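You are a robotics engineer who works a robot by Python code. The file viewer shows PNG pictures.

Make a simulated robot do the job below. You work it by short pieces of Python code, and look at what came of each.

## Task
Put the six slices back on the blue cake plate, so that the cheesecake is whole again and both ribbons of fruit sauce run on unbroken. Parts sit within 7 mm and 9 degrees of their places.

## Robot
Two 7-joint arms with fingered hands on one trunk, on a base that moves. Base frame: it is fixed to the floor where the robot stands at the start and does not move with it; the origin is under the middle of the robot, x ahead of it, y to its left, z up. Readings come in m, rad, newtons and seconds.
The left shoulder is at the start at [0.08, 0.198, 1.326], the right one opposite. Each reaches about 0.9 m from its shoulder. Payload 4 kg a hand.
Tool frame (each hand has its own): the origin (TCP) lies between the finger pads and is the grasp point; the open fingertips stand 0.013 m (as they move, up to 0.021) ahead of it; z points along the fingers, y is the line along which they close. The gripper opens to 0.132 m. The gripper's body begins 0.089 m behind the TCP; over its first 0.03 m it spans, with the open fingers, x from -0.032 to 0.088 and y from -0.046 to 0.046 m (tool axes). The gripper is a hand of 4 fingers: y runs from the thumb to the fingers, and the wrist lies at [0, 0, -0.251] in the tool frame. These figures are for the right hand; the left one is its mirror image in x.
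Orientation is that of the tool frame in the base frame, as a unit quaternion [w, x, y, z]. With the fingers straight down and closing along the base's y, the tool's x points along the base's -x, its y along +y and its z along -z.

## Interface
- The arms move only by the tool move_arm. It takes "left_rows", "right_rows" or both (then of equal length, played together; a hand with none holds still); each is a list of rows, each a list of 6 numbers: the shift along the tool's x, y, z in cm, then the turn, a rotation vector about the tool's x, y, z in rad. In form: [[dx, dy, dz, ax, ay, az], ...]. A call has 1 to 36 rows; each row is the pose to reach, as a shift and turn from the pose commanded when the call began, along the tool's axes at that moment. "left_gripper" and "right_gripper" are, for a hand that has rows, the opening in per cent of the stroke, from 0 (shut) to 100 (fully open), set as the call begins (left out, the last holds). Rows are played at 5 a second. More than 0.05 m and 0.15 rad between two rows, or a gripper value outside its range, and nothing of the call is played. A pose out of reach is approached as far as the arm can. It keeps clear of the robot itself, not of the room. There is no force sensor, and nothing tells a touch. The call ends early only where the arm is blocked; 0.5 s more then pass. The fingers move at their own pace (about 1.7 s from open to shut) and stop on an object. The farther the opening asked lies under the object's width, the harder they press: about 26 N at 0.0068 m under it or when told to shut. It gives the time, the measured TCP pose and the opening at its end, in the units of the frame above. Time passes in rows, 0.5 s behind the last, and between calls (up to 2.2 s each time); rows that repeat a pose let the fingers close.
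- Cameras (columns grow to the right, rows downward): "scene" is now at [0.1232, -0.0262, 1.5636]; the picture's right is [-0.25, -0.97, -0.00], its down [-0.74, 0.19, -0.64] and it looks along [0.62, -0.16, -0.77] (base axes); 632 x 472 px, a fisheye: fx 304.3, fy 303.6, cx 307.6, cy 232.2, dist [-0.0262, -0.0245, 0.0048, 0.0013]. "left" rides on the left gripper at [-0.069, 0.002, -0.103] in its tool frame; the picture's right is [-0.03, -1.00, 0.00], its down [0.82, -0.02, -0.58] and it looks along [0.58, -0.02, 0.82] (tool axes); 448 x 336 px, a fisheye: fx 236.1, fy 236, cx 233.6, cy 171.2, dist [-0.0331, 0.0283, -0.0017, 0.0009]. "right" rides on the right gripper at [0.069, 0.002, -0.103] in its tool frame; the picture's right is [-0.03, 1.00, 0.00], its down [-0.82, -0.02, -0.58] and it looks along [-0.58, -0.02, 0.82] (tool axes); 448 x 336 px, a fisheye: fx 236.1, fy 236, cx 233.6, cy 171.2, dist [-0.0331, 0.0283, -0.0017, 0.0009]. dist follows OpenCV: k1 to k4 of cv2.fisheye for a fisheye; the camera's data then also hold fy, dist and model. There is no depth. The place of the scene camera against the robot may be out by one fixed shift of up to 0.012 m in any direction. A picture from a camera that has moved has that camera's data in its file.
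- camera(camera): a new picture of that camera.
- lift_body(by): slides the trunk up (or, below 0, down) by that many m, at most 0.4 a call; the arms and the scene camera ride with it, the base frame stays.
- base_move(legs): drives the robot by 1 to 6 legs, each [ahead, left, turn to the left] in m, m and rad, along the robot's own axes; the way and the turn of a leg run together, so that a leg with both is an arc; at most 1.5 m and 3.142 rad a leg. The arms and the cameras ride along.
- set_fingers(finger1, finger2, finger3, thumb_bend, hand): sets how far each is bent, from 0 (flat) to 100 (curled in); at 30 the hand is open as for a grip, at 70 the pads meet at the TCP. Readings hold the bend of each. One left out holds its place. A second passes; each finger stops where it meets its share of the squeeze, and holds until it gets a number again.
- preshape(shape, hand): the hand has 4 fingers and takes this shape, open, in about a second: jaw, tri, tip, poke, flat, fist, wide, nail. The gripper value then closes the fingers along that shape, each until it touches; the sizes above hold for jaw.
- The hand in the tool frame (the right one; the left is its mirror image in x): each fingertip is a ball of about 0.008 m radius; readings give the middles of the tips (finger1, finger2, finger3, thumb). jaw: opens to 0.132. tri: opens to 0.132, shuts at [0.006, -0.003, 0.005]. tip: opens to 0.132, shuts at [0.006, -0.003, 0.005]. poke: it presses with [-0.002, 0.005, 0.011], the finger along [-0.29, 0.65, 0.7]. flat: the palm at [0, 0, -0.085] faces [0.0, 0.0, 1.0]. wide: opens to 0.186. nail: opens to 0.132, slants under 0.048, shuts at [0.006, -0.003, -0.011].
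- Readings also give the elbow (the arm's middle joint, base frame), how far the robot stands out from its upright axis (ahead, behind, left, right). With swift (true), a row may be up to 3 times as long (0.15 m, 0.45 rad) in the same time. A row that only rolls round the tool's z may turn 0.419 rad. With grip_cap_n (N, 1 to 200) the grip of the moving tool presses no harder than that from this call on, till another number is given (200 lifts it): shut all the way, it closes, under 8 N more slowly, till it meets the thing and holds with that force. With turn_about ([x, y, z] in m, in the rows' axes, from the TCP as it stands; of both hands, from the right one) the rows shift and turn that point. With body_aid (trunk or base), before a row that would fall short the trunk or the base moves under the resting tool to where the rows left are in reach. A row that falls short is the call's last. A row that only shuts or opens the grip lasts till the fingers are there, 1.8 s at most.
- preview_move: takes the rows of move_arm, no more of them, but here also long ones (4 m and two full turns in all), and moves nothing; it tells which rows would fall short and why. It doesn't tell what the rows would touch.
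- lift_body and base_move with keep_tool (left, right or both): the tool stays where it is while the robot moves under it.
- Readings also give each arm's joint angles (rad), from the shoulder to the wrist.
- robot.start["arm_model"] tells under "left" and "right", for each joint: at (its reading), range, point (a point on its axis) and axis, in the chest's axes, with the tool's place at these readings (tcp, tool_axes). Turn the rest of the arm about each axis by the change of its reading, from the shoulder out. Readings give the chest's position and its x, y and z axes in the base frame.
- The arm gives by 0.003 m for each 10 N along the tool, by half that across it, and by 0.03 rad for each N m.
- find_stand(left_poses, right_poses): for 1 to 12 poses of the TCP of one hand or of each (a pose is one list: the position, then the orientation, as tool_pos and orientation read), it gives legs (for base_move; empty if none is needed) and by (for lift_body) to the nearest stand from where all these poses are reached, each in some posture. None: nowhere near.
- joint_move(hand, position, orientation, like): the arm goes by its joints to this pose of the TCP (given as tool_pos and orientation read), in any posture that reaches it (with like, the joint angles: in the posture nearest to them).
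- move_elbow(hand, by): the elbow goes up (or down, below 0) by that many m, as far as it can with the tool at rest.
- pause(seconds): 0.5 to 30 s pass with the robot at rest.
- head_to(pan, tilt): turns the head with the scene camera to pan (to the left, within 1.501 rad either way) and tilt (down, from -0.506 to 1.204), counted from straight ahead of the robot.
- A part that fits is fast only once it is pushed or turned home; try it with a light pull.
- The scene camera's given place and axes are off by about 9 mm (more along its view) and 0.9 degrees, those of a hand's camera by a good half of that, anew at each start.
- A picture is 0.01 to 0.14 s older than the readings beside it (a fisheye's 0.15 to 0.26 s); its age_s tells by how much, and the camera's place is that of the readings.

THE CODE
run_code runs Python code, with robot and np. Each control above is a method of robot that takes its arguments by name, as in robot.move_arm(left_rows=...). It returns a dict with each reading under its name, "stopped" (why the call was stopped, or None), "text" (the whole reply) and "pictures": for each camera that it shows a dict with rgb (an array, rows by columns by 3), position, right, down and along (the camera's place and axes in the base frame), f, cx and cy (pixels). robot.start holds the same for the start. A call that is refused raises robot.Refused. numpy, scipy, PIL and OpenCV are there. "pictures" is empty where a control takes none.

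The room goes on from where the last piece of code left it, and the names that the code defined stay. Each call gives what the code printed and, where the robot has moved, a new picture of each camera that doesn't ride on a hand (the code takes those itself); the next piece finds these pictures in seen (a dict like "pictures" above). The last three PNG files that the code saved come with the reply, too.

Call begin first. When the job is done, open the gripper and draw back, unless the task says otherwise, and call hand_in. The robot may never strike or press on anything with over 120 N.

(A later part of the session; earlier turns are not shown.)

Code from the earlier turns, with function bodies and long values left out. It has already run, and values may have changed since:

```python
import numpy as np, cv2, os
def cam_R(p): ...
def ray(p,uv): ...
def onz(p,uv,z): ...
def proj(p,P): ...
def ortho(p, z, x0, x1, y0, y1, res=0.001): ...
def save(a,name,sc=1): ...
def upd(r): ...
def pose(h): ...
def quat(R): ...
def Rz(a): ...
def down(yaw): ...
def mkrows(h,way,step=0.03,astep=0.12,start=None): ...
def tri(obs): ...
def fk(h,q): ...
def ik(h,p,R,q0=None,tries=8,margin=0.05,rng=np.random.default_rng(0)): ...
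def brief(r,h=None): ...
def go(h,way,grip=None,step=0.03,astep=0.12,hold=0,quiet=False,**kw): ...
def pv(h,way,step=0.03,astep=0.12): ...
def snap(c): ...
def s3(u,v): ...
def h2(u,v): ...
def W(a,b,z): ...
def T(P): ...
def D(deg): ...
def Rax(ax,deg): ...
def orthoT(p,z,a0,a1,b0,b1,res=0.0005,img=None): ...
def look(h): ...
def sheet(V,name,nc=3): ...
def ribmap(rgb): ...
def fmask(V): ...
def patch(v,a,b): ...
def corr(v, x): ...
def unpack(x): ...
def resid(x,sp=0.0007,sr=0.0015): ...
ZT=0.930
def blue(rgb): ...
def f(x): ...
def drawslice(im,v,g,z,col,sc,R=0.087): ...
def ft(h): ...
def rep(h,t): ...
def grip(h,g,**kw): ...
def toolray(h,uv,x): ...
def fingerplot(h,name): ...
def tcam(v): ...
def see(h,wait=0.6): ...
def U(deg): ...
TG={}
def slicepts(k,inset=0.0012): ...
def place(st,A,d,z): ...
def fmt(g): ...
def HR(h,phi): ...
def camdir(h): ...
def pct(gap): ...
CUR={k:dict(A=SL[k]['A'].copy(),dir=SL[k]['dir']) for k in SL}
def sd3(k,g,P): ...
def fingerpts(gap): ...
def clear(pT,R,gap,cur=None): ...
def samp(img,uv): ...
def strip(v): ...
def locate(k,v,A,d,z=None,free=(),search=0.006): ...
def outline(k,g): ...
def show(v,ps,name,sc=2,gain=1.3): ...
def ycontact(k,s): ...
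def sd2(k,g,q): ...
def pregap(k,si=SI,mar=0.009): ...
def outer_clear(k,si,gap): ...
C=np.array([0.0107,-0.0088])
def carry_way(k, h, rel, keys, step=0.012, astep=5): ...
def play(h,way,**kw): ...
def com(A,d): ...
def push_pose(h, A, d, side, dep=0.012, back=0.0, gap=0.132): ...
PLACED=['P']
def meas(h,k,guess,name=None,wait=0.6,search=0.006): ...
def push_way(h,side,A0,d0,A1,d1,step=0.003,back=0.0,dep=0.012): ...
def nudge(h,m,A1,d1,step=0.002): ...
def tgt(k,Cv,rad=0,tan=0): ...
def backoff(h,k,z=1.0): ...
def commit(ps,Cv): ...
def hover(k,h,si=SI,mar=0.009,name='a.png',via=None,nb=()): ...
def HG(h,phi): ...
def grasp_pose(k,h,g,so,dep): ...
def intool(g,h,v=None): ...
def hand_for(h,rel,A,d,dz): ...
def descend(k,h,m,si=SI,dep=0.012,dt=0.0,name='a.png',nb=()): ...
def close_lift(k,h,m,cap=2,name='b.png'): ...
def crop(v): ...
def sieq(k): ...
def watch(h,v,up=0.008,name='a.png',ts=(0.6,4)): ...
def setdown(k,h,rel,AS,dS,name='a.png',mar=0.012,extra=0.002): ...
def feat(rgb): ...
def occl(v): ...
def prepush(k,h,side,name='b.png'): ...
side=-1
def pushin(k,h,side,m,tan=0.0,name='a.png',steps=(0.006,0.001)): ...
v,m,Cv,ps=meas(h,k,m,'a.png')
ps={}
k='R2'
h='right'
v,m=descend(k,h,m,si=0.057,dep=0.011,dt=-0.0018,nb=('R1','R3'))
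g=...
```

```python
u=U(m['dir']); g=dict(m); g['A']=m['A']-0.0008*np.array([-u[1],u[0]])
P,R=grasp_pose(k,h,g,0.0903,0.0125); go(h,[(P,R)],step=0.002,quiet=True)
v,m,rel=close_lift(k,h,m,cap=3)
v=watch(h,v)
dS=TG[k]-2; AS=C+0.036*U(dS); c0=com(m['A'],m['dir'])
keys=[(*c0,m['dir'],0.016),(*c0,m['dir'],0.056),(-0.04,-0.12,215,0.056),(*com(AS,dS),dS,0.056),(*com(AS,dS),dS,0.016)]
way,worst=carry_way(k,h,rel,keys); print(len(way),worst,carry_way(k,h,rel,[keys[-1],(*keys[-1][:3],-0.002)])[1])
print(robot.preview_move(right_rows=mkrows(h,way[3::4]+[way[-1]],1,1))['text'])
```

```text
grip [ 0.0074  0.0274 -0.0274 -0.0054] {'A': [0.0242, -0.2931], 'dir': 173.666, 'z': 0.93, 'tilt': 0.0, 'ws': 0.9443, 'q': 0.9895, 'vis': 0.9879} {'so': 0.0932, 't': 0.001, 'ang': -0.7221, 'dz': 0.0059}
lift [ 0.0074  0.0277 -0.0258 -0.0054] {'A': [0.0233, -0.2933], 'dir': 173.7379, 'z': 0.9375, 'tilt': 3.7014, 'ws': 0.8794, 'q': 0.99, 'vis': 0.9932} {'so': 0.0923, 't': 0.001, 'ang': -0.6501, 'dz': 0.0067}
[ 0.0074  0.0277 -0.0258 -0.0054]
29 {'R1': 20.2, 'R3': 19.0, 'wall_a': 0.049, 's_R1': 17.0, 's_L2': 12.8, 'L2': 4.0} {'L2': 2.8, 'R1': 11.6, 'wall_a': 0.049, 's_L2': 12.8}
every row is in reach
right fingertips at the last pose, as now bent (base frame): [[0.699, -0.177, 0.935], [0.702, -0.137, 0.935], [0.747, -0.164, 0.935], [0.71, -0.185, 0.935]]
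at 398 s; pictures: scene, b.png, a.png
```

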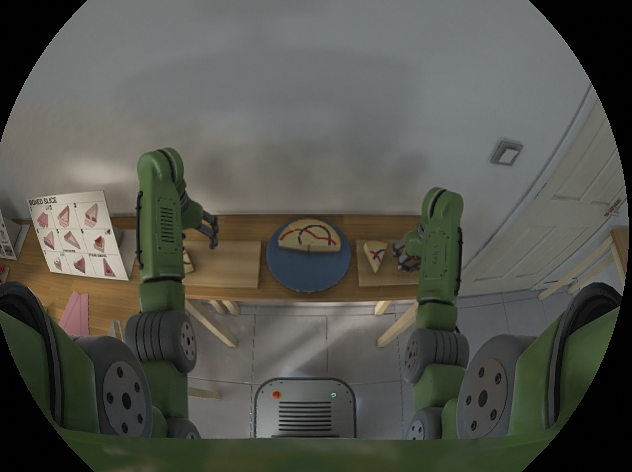

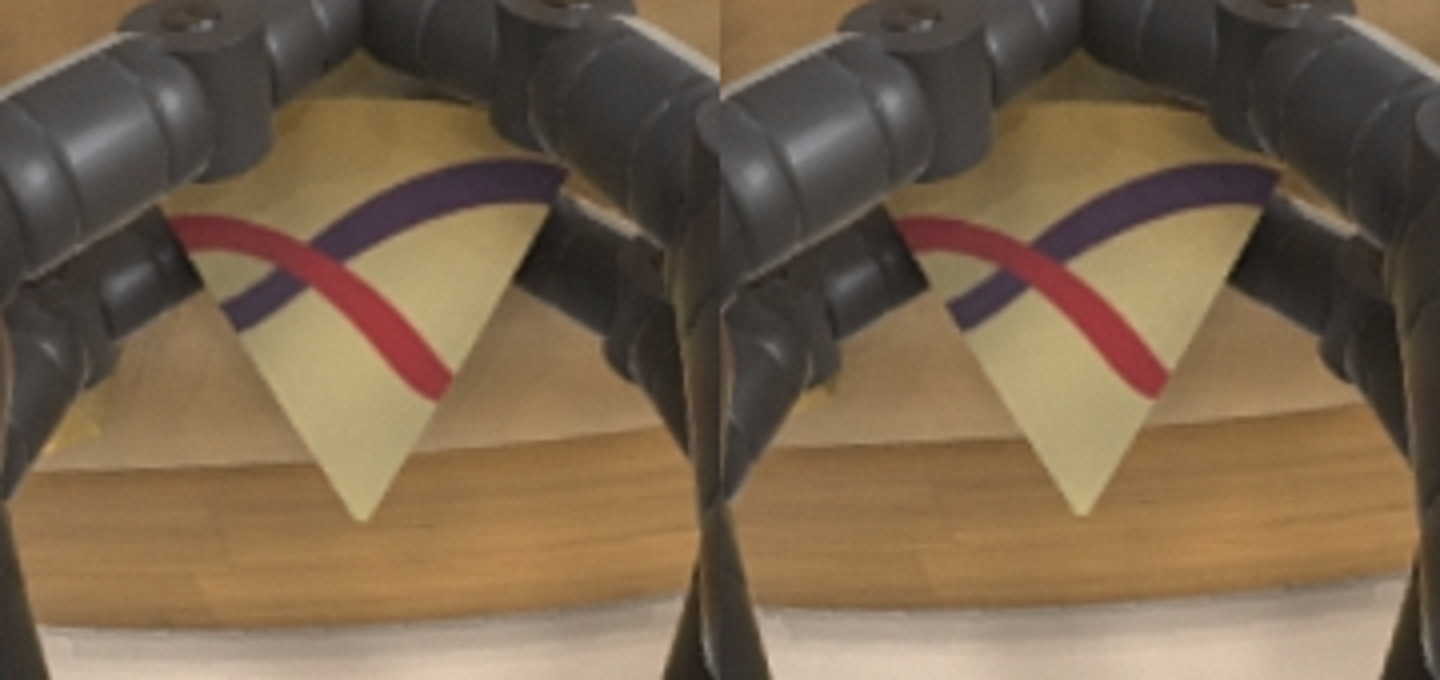

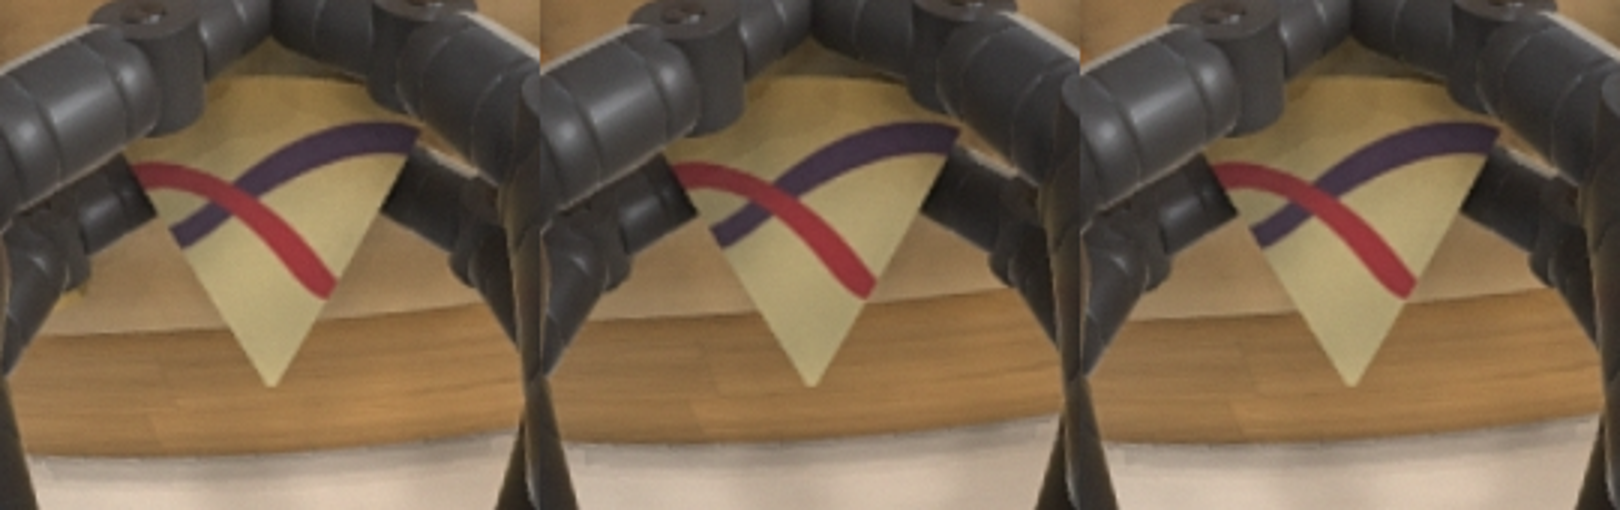

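```python
AS=C+0.040*U(dS)
keys=[(*c0,m['dir'],0.016),(*c0,m['dir'],0.056),(-0.04,-0.12,215,0.056),(*com(AS,dS),dS,0.056),(*com(AS,dS),dS,0.016)]
way,worst=carry_way(k,h,rel,keys); print(worst,carry_way(k,h,rel,[keys[-1],(*keys[-1][:3],-0.002)])[1])
play(h,way)
v=see(h); mm=locate(k,v,AS,dS,z=ZT+0.015,free=('ws',)); print(fmt(mm),fmt(intool(mm,h))); assert mm['q']>0.93
v,m=setdown(k,h,rel,AS,dS,extra=0.001,mar=0.010)
side=-1; v,m,Cv,ps=prepush(k,h,side)
```

```text
{'R1': 17.8, 'R3': 19.0, 'wall_a': 0.048, 's_R1': 17.0, 's_L2': 14.3, 'L2': 7.7} {'L2': 6.8, 'R1': 8.7, 'wall_a': 0.048, 's_L2': 14.3}
   right joints allow a turn about the tool's z of: [3.316, -2.967]
right [ 0.7128 -0.1692  0.9398] yaw 58.4 z [-0.003  0.001 -1.   ] gap 0.0114 q [-0.187, -0.284, 1.182, 0.785, 2.44, 2.072, -0.148]
{'A': [-0.0039, -0.0458], 'dir': 248.7592, 'z': 0.945, 'tilt': 0.0, 'ws': 0.9493, 'q': 0.9878, 'vis': 0.9767} {'so': 0.0939, 't': 0.0008, 'ang': -0.8185, 'dz': 0.0051}
set {'A': [-0.005, -0.043], 'dir': 248.4702, 'z': 0.93, 'tilt': 0.0, 'ws': 1.0127, 'q': 0.9895, 'vis': 0.9725} {'so': 0.0938, 't': 0.001, 'ang': -0.7951, 'dz': 0.0058}
released {'A': [-0.0027, -0.0437], 'dir': 248.5208, 'z': 0.93, 'tilt': 0.0, 'ws': 1.0333, 'q': 0.9912, 'vis': 0.9787} {'so': 0.0942, 't': 0.0013, 'ang': -0.7444, 'dz': 0.0071}
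  R2: rad 39.2 tan -1.9 ang -1.8 q 0.996 vis 0.99;  P: rad 0.3 tan -0.4 ang -0.0 q 0.998 vis 1.00;  L3: rad 0.4 tan 0.8 ang -0.3 q 0.994 vis 0.51;  L2: rad 0.1 tan -1.4 ang 0.2 q 0.996 vis 1.00; Cv [ 0.0111 -0.0088]
start {'L2': 13.3, 'L3': 15.9, 'P': 10.8, 'R1': 21.0, 'R2': 7.9, 'wall_a': 0.037} end {'L2': 8.4, 'L3': 10.8, 'P': 13.4, 'wall_a': 0.053}
at 420 s; pictures: scene, a.png, b.png
```

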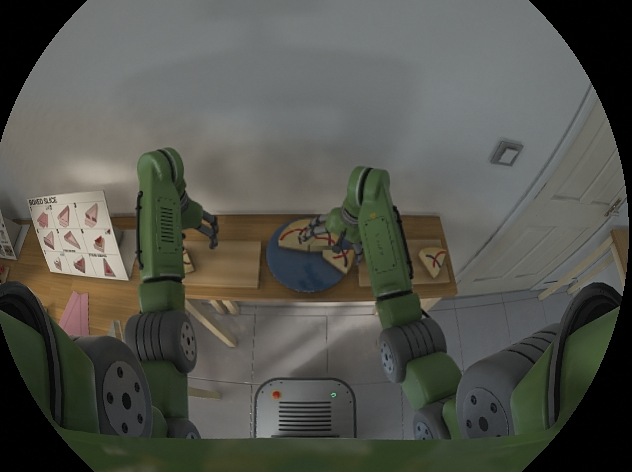

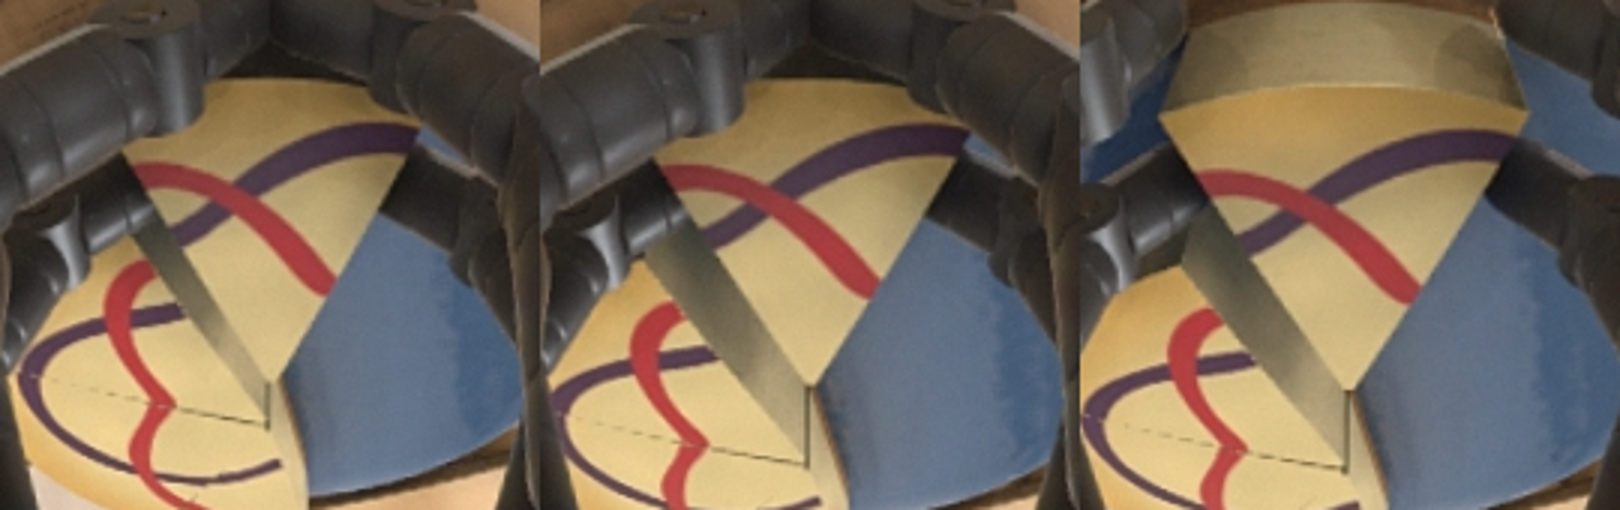

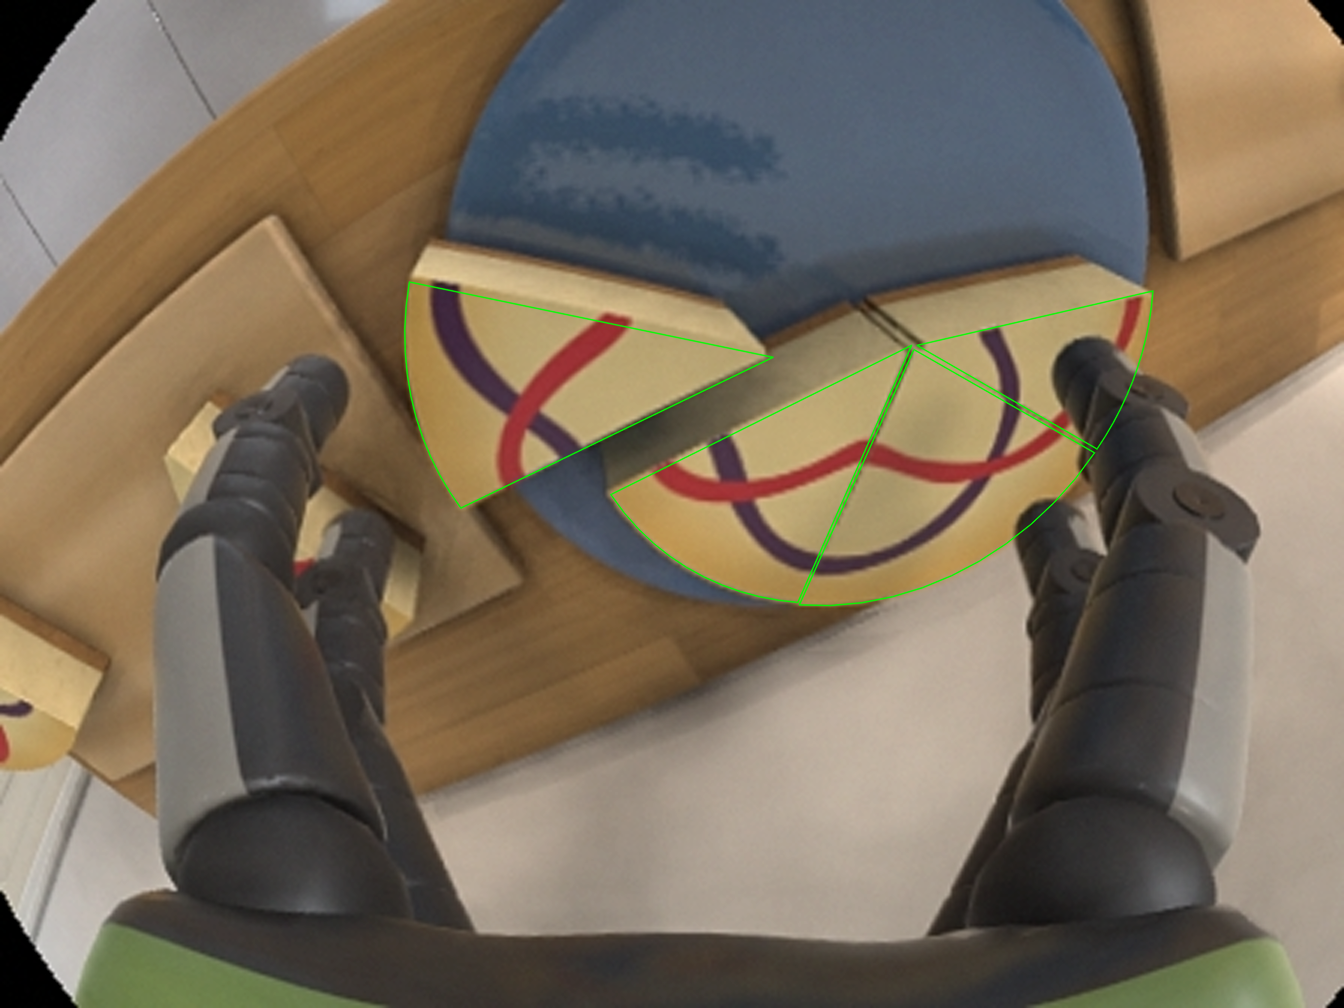

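```python
v,m,Cv,ps=pushin(k,h,side,m,tan=-0.001,steps=(0.006,0.0015))
```

```text
R2: rad 39.0 tan -1.3 ang -1.5 q 0.993 vis 1.00;  P: rad 0.3 tan -0.4 ang -2.2 q 0.976 vis 0.49;  L3: rad 0.2 tan -1.5 ang 3.4 q 0.884 vis 0.52;  L2: rad 0.3 tan -1.6 ang 0.4 q 0.991 vis 1.00; Cv [ 0.01   -0.0077]
  R2: rad 14.7 tan -2.5 ang -0.6 q 0.993 vis 1.00;  P: rad 0.3 tan -0.4 ang -0.2 q 0.992 vis 0.93;  L3: rad 0.2 tan 3.0 ang -3.8 q 0.958 vis 0.30;  L2: rad -0.0 tan -1.2 ang 0.2 q 0.993 vis 1.00; Cv [ 0.0105 -0.0085]
  R2: rad 6.7 tan -1.5 ang -0.0 q 0.992 vis 1.00;  P: rad 0.3 tan -0.4 ang -0.4 q 0.992 vis 0.98;  L3: rad 0.1 tan 2.0 ang -2.4 q 0.972 vis 0.38;  L2: rad -0.1 tan -1.0 ang 0.2 q 0.992 vis 1.00; Cv [ 0.0093 -0.0093]
  R2: rad 0.3 tan -0.1 ang -0.7 q 0.992 vis 1.00;  P: rad 0.3 tan -0.4 ang -0.0 q 0.996 vis 1.00;  L3: rad -0.1 tan 2.4 ang -3.1 q 0.954 vis 0.52;  L2: rad -0.3 tan -0.7 ang 0.2 q 0.991 vis 1.00; Cv [ 0.0089 -0.0072]
at 430 s; pictures: scene, a.png
```

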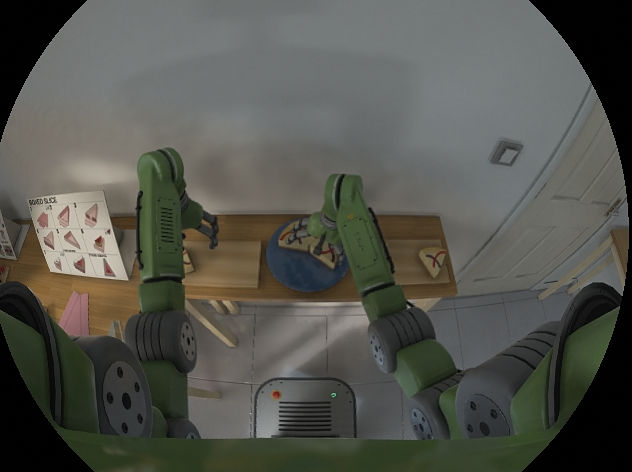

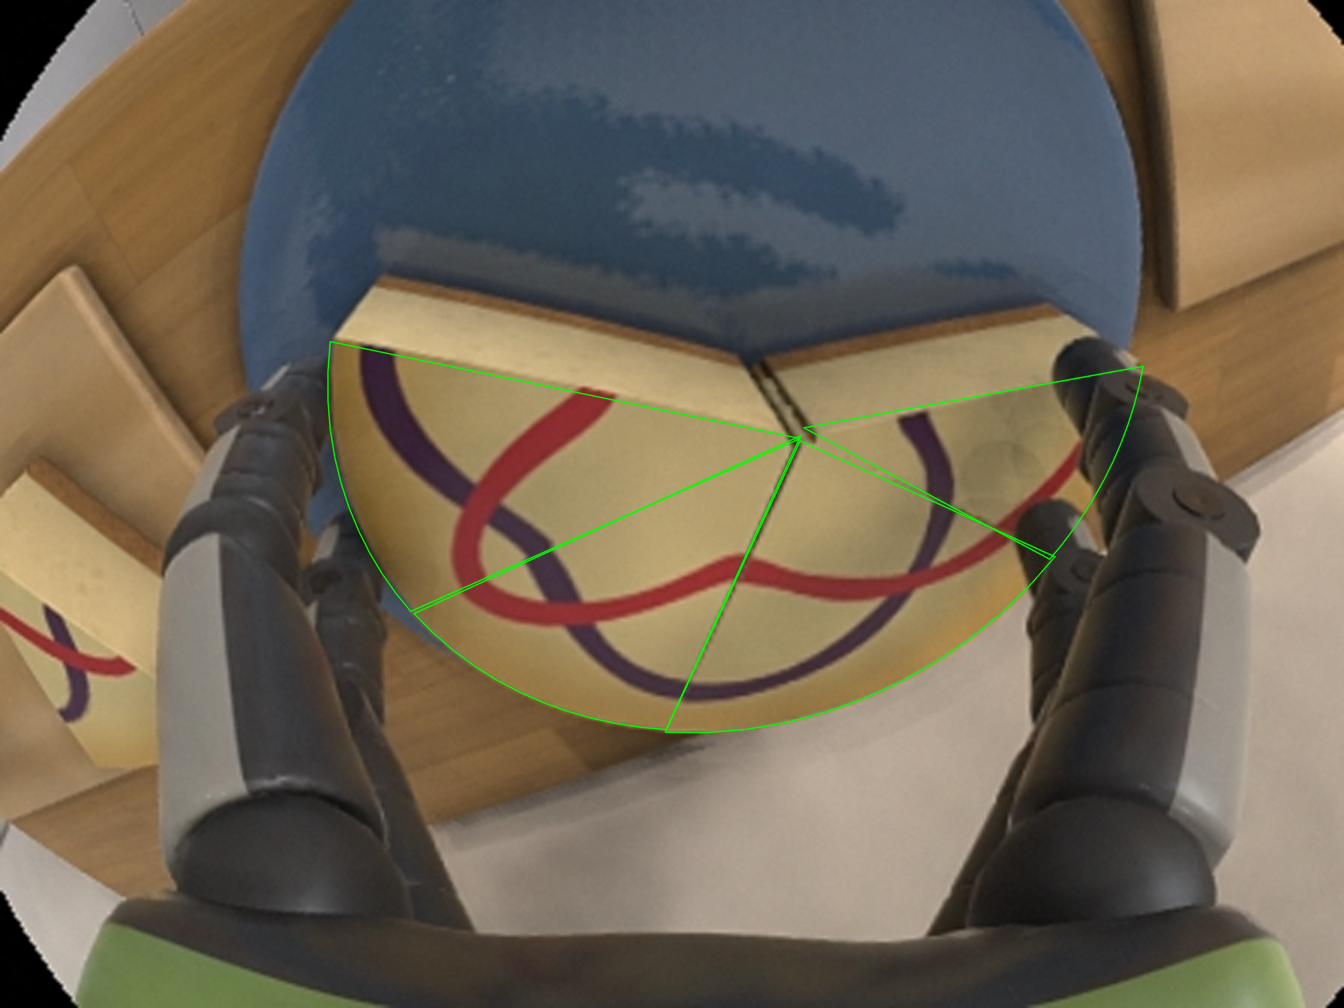

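```python
backoff(h,k); v,m,Cv,ps=meas(h,k,m); commit(ps,Cv); PLACED.append(k)
go(h,[(W(-0.04,-0.25,1.02),HR(h,250))],quiet=True,astep=0.14)
k='R3'; SI=0.053
v,m=hover(k,h,si=SI,mar=0.013,nb=()); brief({'text':''},h)
assert m['q']>0.96 and np.linalg.norm(m['A']-CUR[k]['A'])<0.005
CUR[k]=m
v,m=descend(k,h,m,si=SI,dep=0.014)
v,m,rel=close_lift(k,h,m,cap=3.3)
```

```text
R2: rad 0.4 tan -0.0 ang -0.6 q 0.997 vis 1.00;  P: rad 0.3 tan -0.4 ang 0.0 q 0.998 vis 1.00;  L3: rad 0.1 tan 0.6 ang -0.2 q 0.996 vis 1.00;  L2: rad -0.3 tan -0.7 ang 0.3 q 0.995 vis 1.00; Cv [ 0.0095 -0.0081]
seen {'A': [-0.085, -0.3691], 'dir': 356.5199, 'z': 0.93, 'tilt': 0.0, 'ws': 1.0025, 'q': 0.9964, 'vis': 1.0} shift [0.0018 0.0004] {'so': 0.0861, 't': -0.0005, 'ang': 0.2839, 'dz': -0.0353}
clear {'R3': 3.4, 'wall_a': 0.019}
right [ 0.6797 -0.4236  0.9653] yaw 165.6 z [-0.    -0.002 -1.   ] gap 0.0721 q [0.403, -0.12, 1.363, 0.367, 2.501, 1.962, -2.552]
down {'A': [-0.0837, -0.3693], 'dir': 356.4604, 'z': 0.93, 'tilt': 0.0, 'ws': 0.9888, 'q': 0.9779, 'vis': 0.9952} {'so': 0.0891, 't': 0.0004, 'ang': -0.3584, 'dz': 0.0102}
grip [ 0.009   0.0354 -0.0368 -0.004 ] {'A': [-0.0863, -0.3699], 'dir': 356.9782, 'z': 0.93, 'tilt': 0.0, 'ws': 0.9479, 'q': 0.9752, 'vis': 0.9591} {'so': 0.0916, 't': -0.0, 'ang': 0.1594, 'dz': 0.0108}
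lift [ 0.009   0.0346 -0.0355 -0.004 ] {'A': [-0.0873, -0.3698], 'dir': 357.305, 'z': 0.9375, 'tilt': 6.4748, 'ws': 0.8694, 'q': 0.9591, 'vis': 0.9995} {'so': 0.092, 't': -0.0001, 'ang': 0.4862, 'dz': 0.0099}
at 451 s; pictures: scene, a.png, b.png
```

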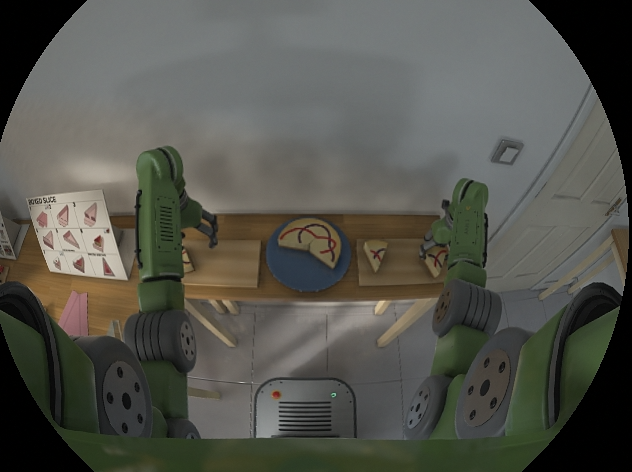

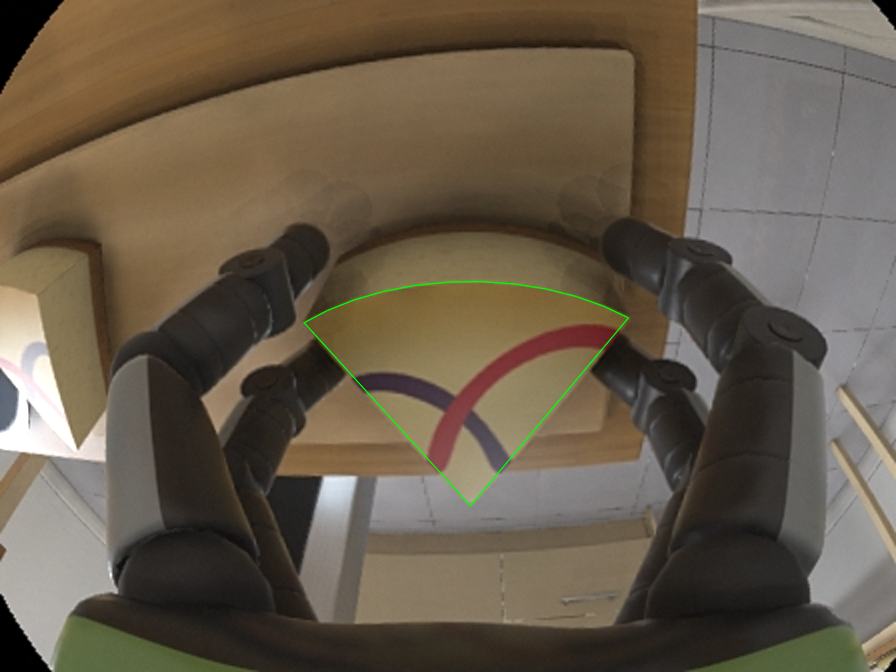

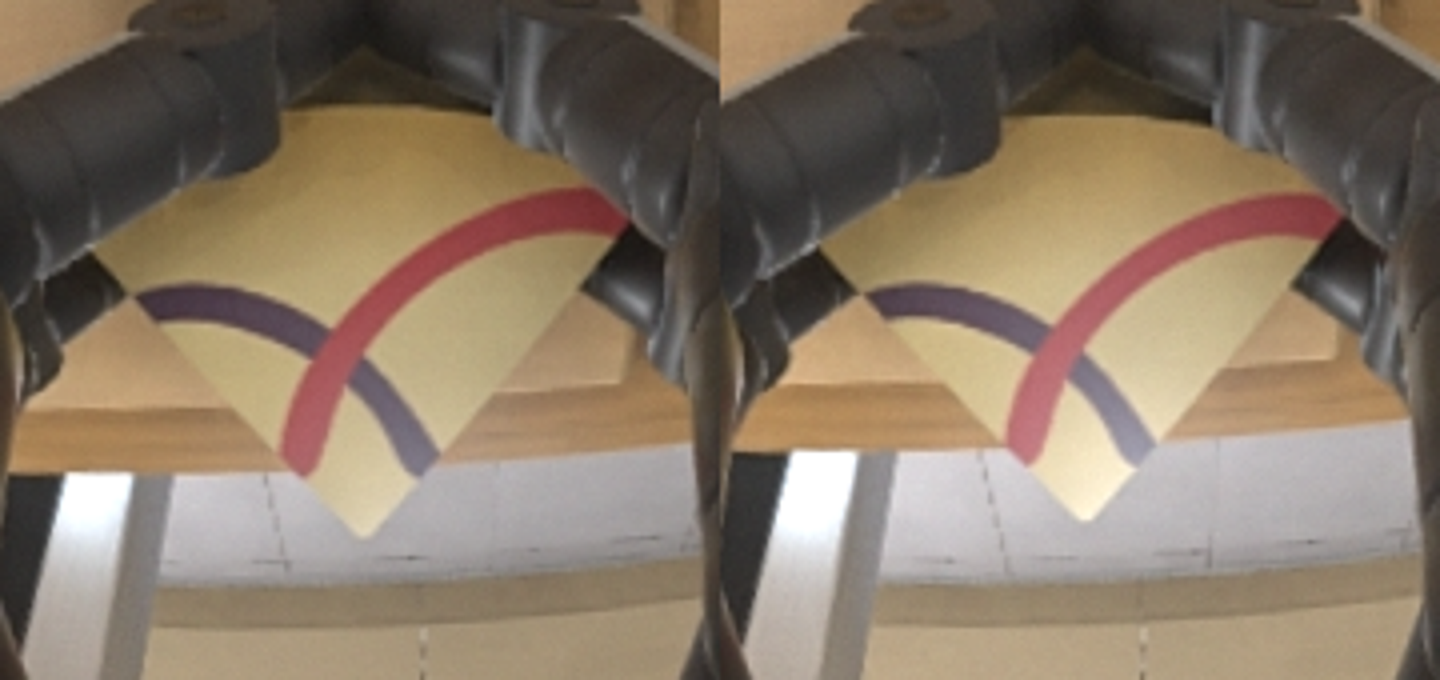

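```python
v=watch(h,v,ts=(0.6,3,5))
m1=locate(k,v,m['A'],m['dir'],z=ZT+0.015,free=('tilt','ws'),search=0.004); print(fmt(m1),fmt(intool(m1,h)))
```

```text
[ 0.009   0.0346 -0.0355 -0.004 ]
{'A': [-0.0872, -0.3703], 'dir': 357.3299, 'z': 0.945, 'tilt': 6.5664, 'ws': 0.8694, 'q': 0.9529, 'vis': 0.9962} {'so': 0.093, 't': 0.0, 'ang': 0.5112, 'dz': 0.0088}
at 461 s; pictures: scene
```

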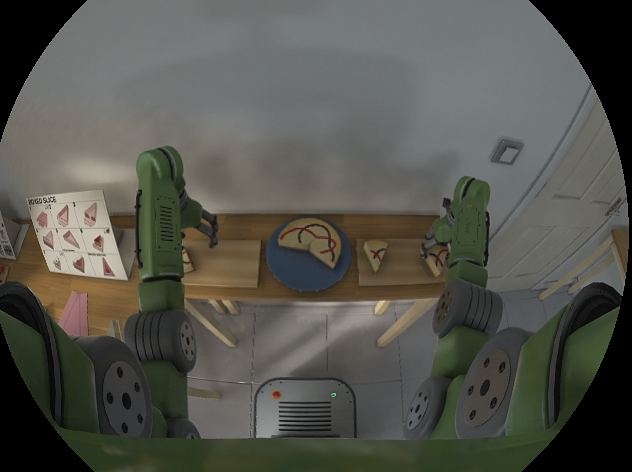

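```python
go('left',[(W(-0.05,0.36,1.04),HR('left',186))])
dS=TG[k]+2; AS=C+0.037*U(dS); c0=com(m['A'],m['dir'])
keys=[(*c0,m['dir'],0.016),(*c0,m['dir'],0.022),(-0.03,-0.335,340,0.022),(-0.035,-0.335,200,0.022),(-0.04,-0.32,200,0.064),(-0.06,-0.05,190,0.064),(-0.06,0.06,170,0.064),(-0.055,0.075,150,0.03),(*com(AS,dS),dS,0.022)]
way,worst=carry_way(k,h,rel,keys); print(len(way),worst,carry_way(k,h,rel,[keys[-1],(*keys[-1][:3],-0.002)])[1])
print(robot.preview_move(right_rows=mkrows(h,way[3::4]+[way[-1]],1,1))['text'])
```

```text
left joints allow a turn about the tool's z of: [3.491, -2.967]
left [0.7834 0.3048 1.0398] yaw 175.4 z [ 0.002 -0.    -1.   ] gap 0.0651 q [0.396, -0.309, 1.489, 0.691, 2.251, 2.377, 0.384]
83 {'wall_a': 0.055, 's_R1': 25.0, 's_L2': 27.6, 's_R2': 25.0, 's_L3': 18.2, 's_P': 29.0, 'L3': 9.5} {'L3': 8.1, 'wall_a': 0.054, 's_L3': 18.3}
right hand would fall short: row 17, 18, 19, 20, 21 (row 17: joint 3, 7 at its end (1 is at the shoulder); short by 0.011 m and 1.658 rad; another posture of the arm reaches the last pose; with body_aid the robot looks for a place from which the rows are in reach)
right fingertips at the last pose, as now bent (base frame): [[0.763, 0.058, 0.936], [0.794, 0.026, 0.936], [0.724, 0.015, 0.936], [0.75, 0.057, 0.936]]
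at 462 s; pictures: scene
```

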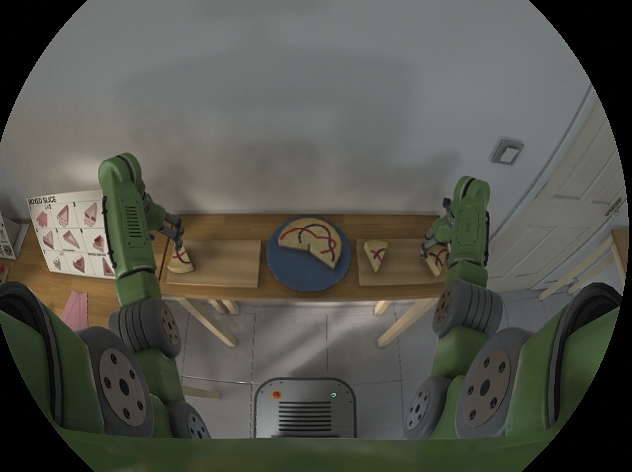

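```python
_mk=mkrows
def mkrows(h,way,step=0.03,astep=0.12,start=None):
    rows=_mk(h,way,step,astep,start); prev=np.zeros(3)
    for r_ in rows:
        a=np.array(r_[3:]); n_=np.linalg.norm(a)
        if n_>1e-6:
            b=a*(1-2*np.pi/n_)
            if np.linalg.norm(b-prev)<np.linalg.norm(a-prev): a=b
        r_[3:]=[float(x) for x in a]; prev=a
    return rows
print(robot.preview_move(right_rows=mkrows(h,way[3::4]+[way[-1]],1,1))['text'])
```

```text
every row is in reach
right fingertips at the last pose, as now bent (base frame): [[0.763, 0.058, 0.936], [0.794, 0.026, 0.936], [0.724, 0.015, 0.936], [0.75, 0.057, 0.936]]
at 462 s; pictures: scene
```

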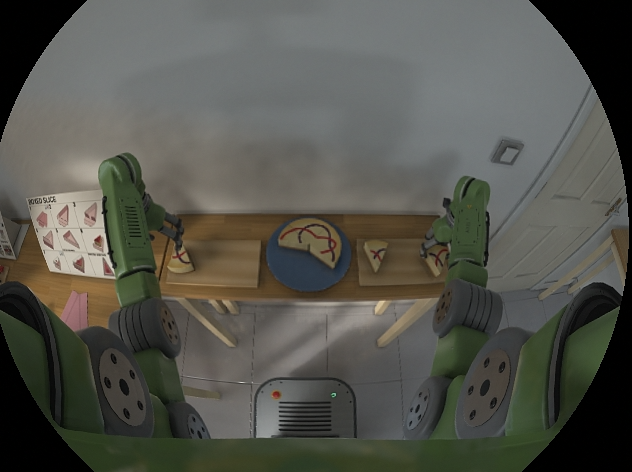

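```python
w1,_=carry_way(k,h,rel,keys[:4]); w2,_=carry_way(k,h,rel,keys[3:])
seq=[crop(v)]; play(h,w1); v=see(h); seq.append(crop(v)); save(np.hstack(seq),'a.png',3)
m1=locate(k,v,np.array(keys[3][:2])-0.057*U(200),200,z=ZT+0.021,free=('tilt','ws'),search=0.004); print(ft(h)[:,1],fmt(m1),fmt(intool(m1,h)))
```

```text
right joints allow a turn about the tool's z of: [2.967, -3.316]
right [ 0.6519 -0.3852  0.941 ] yaw 9.1 z [-0.008 -0.001 -1.   ] gap 0.0141 q [0.361, -0.257, 1.1, 0.871, 2.407, 2.124, 0.134]
[ 0.009   0.0346 -0.0355 -0.004 ] {'A': [0.0178, -0.3157], 'dir': 200.0365, 'z': 0.951, 'tilt': 6.712, 'ws': 0.8713, 'q': 0.9936, 'vis': 0.9949} {'so': 0.0917, 't': 0.0001, 'ang': 0.2609, 'dz': 0.0102}
at 470 s; pictures: scene, a.png
```

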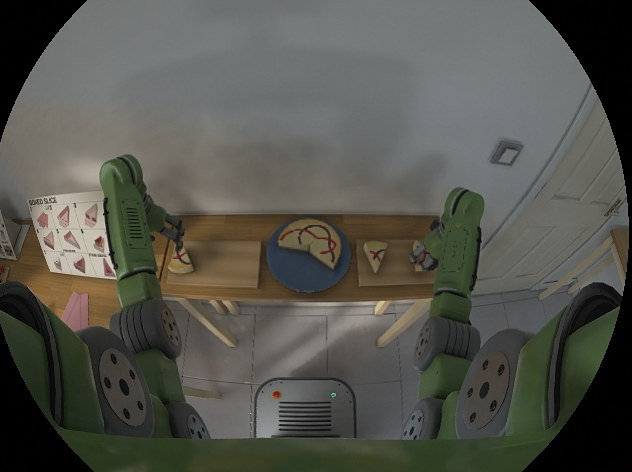

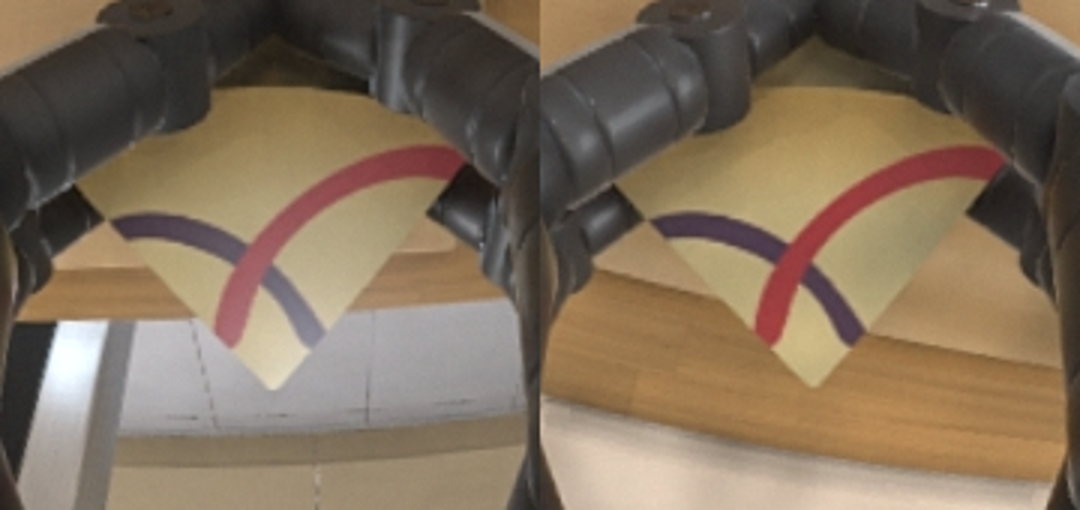

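```python
play(h,w2)
v=see(h); mm=locate(k,v,AS,dS,z=ZT+0.021,free=('ws','tilt')); print(fmt(mm),fmt(intool(mm,h))); assert mm['q']>0.93
v,m=setdown(k,h,rel,AS,dS,extra=0.001,mar=0.010)
side=1; v,m,Cv,ps=prepush(k,h,side)
```

```text
right joints allow a turn about the tool's z of: [0.349, -5.76]
right [0.7547 0.0394 0.9418] yaw -80.8 z [ 0.005 -0.007 -1.   ] gap 0.0141 q [-0.618, 0.298, 0.492, 0.946, 2.384, 2.154, 2.667]
{'A': [-0.0035, 0.0262], 'dir': 109.8863, 'z': 0.951, 'tilt': 7.9297, 'ws': 0.8625, 'q': 0.9917, 'vis': 0.9905} {'so': 0.0921, 't': 0.0003, 'ang': 0.0426, 'dz': 0.0091}
set {'A': [-0.0012, 0.024], 'dir': 109.2223, 'z': 0.93, 'tilt': 0.0, 'ws': 1.0191, 'q': 0.9898, 'vis': 0.9254} {'so': 0.0937, 't': 0.0006, 'ang': 0.0241, 'dz': 0.0086}
released {'A': [-0.0006, 0.0244], 'dir': 108.9921, 'z': 0.93, 'tilt': 0.0, 'ws': 1.0204, 'q': 0.9903, 'vis': 0.9709} {'so': 0.0943, 't': 0.0001, 'ang': -0.2053, 'dz': 0.0119}
  R3: rad 33.1 tan 1.0 ang 1.3 q 0.995 vis 0.99;  P: rad 0.3 tan -0.4 ang -0.1 q 0.997 vis 1.00;  L3: rad 0.2 tan 0.2 ang 0.3 q 0.994 vis 1.00;  L2: rad -0.3 tan -0.4 ang -0.2 q 0.990 vis 0.68;  R2: rad 0.3 tan -0.2 ang -0.6 q 0.996 vis 1.00; Cv [ 0.0087 -0.0068]
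start {'L2': 13.8, 'L3': 15.0, 'P': 10.8, 'R2': 11.2, 'R3': 7.9, 'wall_a': 0.037} end {'L2': 10.8, 'L3': 20.9, 'P': 14.2, 'R2': 10.8, 'wall_a': 0.052}
at 497 s; pictures: scene, a.png, b.png
```

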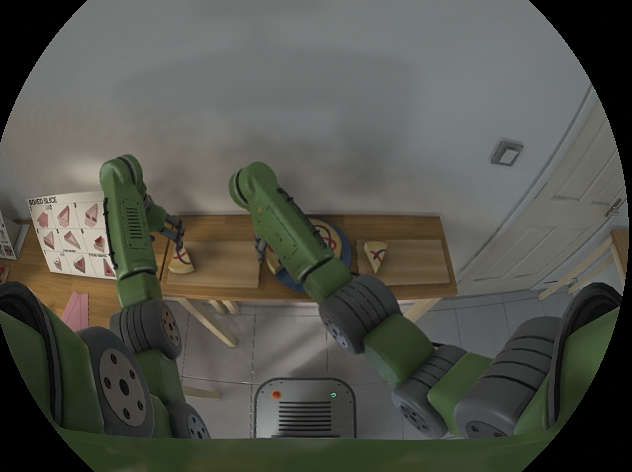

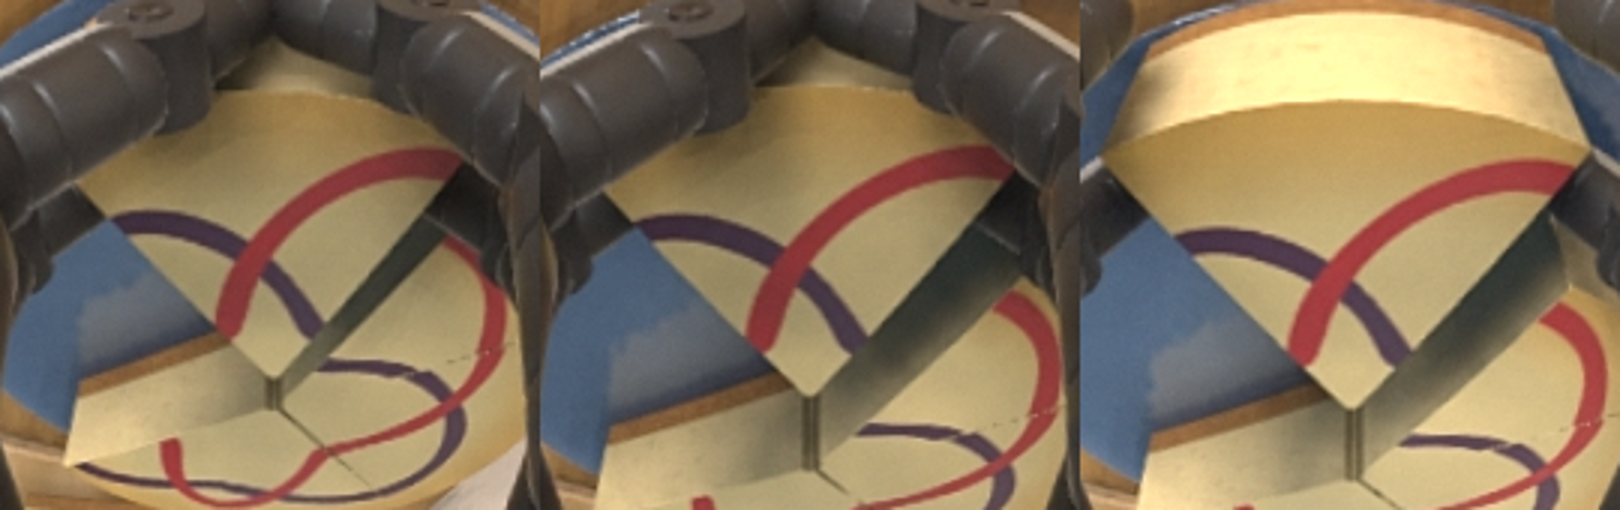

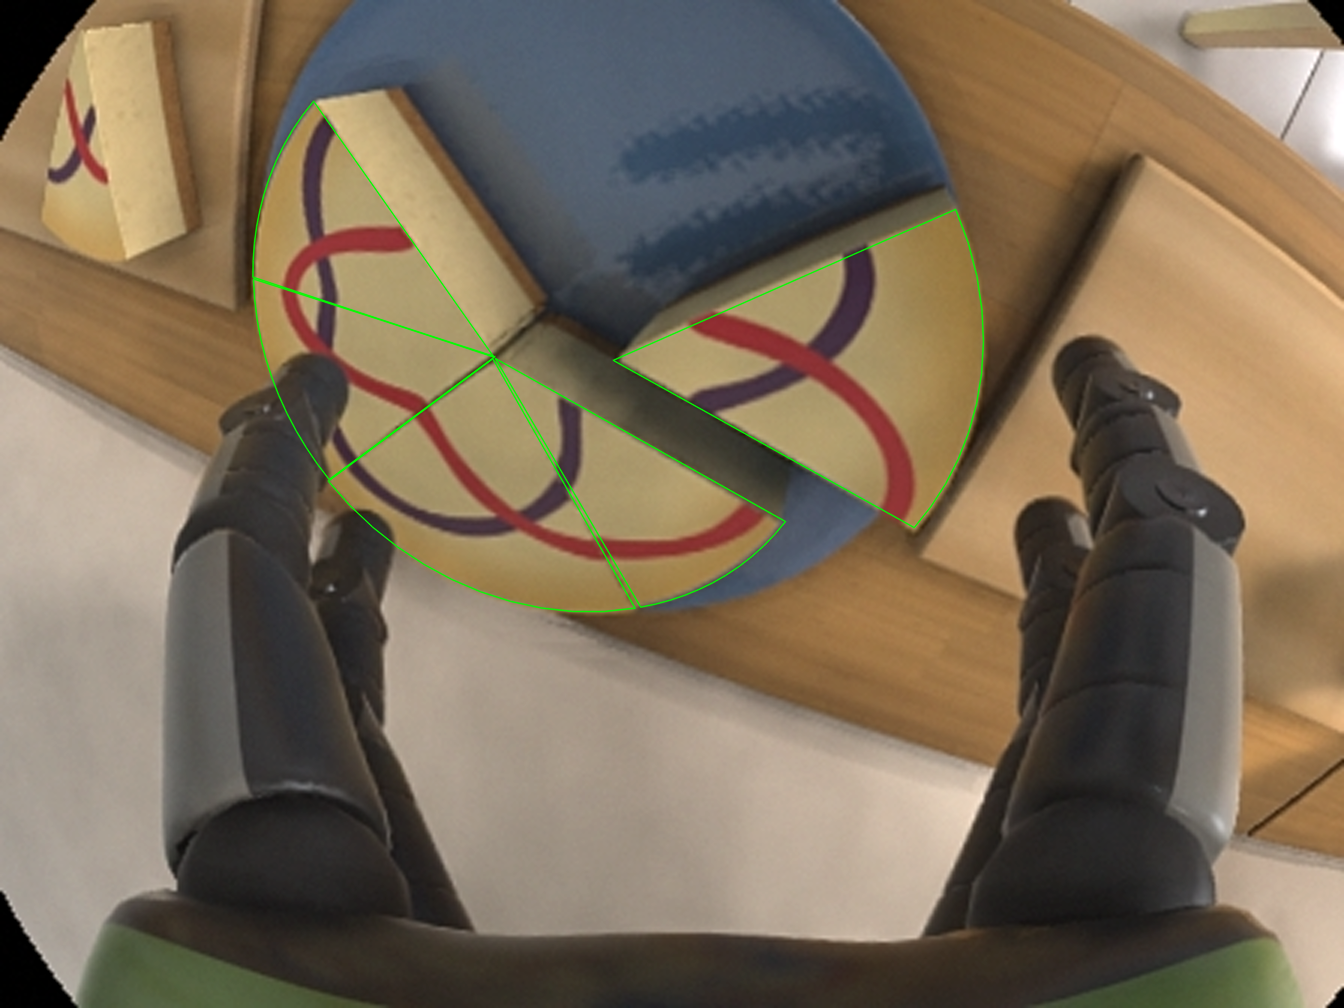

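```python
v,m,Cv,ps=pushin(k,h,side,m,tan=0.0003,steps=(0.006,0.0012))
```

```text
R3: rad 34.0 tan 1.5 ang 1.4 q 0.990 vis 0.99;  P: rad 0.3 tan -0.4 ang -0.0 q 0.996 vis 0.70;  L3: rad 0.3 tan 0.8 ang -0.3 q 0.994 vis 0.99;  L2: rad 0.8 tan -0.6 ang -2.4 q 0.900 vis 0.48;  R2: rad 0.9 tan -0.9 ang -0.6 q 0.995 vis 1.00; Cv [ 0.0101 -0.0082]
  R3: rad 14.1 tan 1.8 ang 0.6 q 0.992 vis 1.00;  P: rad 0.3 tan -0.4 ang 0.1 q 0.996 vis 0.94;  L3: rad 0.2 tan 0.4 ang 0.3 q 0.994 vis 1.00;  L2: rad -0.5 tan -0.7 ang -0.1 q 0.905 vis 0.49;  R2: rad 0.4 tan -0.5 ang -0.7 q 0.994 vis 0.99; Cv [ 0.011  -0.0079]
  R3: rad 5.1 tan -0.1 ang -0.4 q 0.990 vis 1.00;  P: rad 0.3 tan -0.4 ang -0.1 q 0.995 vis 0.97;  L3: rad -0.2 tan 0.3 ang -0.2 q 0.989 vis 1.00;  L2: rad -0.9 tan 0.2 ang -0.2 q 0.932 vis 0.58;  R2: rad -0.5 tan 0.4 ang -0.7 q 0.993 vis 1.00; Cv [ 0.0083 -0.0095]
  R3: rad 1.3 tan -0.1 ang 0.1 q 0.991 vis 1.00;  P: rad 0.3 tan -0.4 ang -0.1 q 0.996 vis 0.99;  L3: rad 0.1 tan 0.4 ang -0.1 q 0.993 vis 1.00;  L2: rad -0.6 tan -0.3 ang -0.0 q 0.917 vis 0.69;  R2: rad 0.2 tan -0.1 ang -0.6 q 0.994 vis 1.00; Cv [ 0.0104 -0.0082]
at 506 s; pictures: scene, a.png
```

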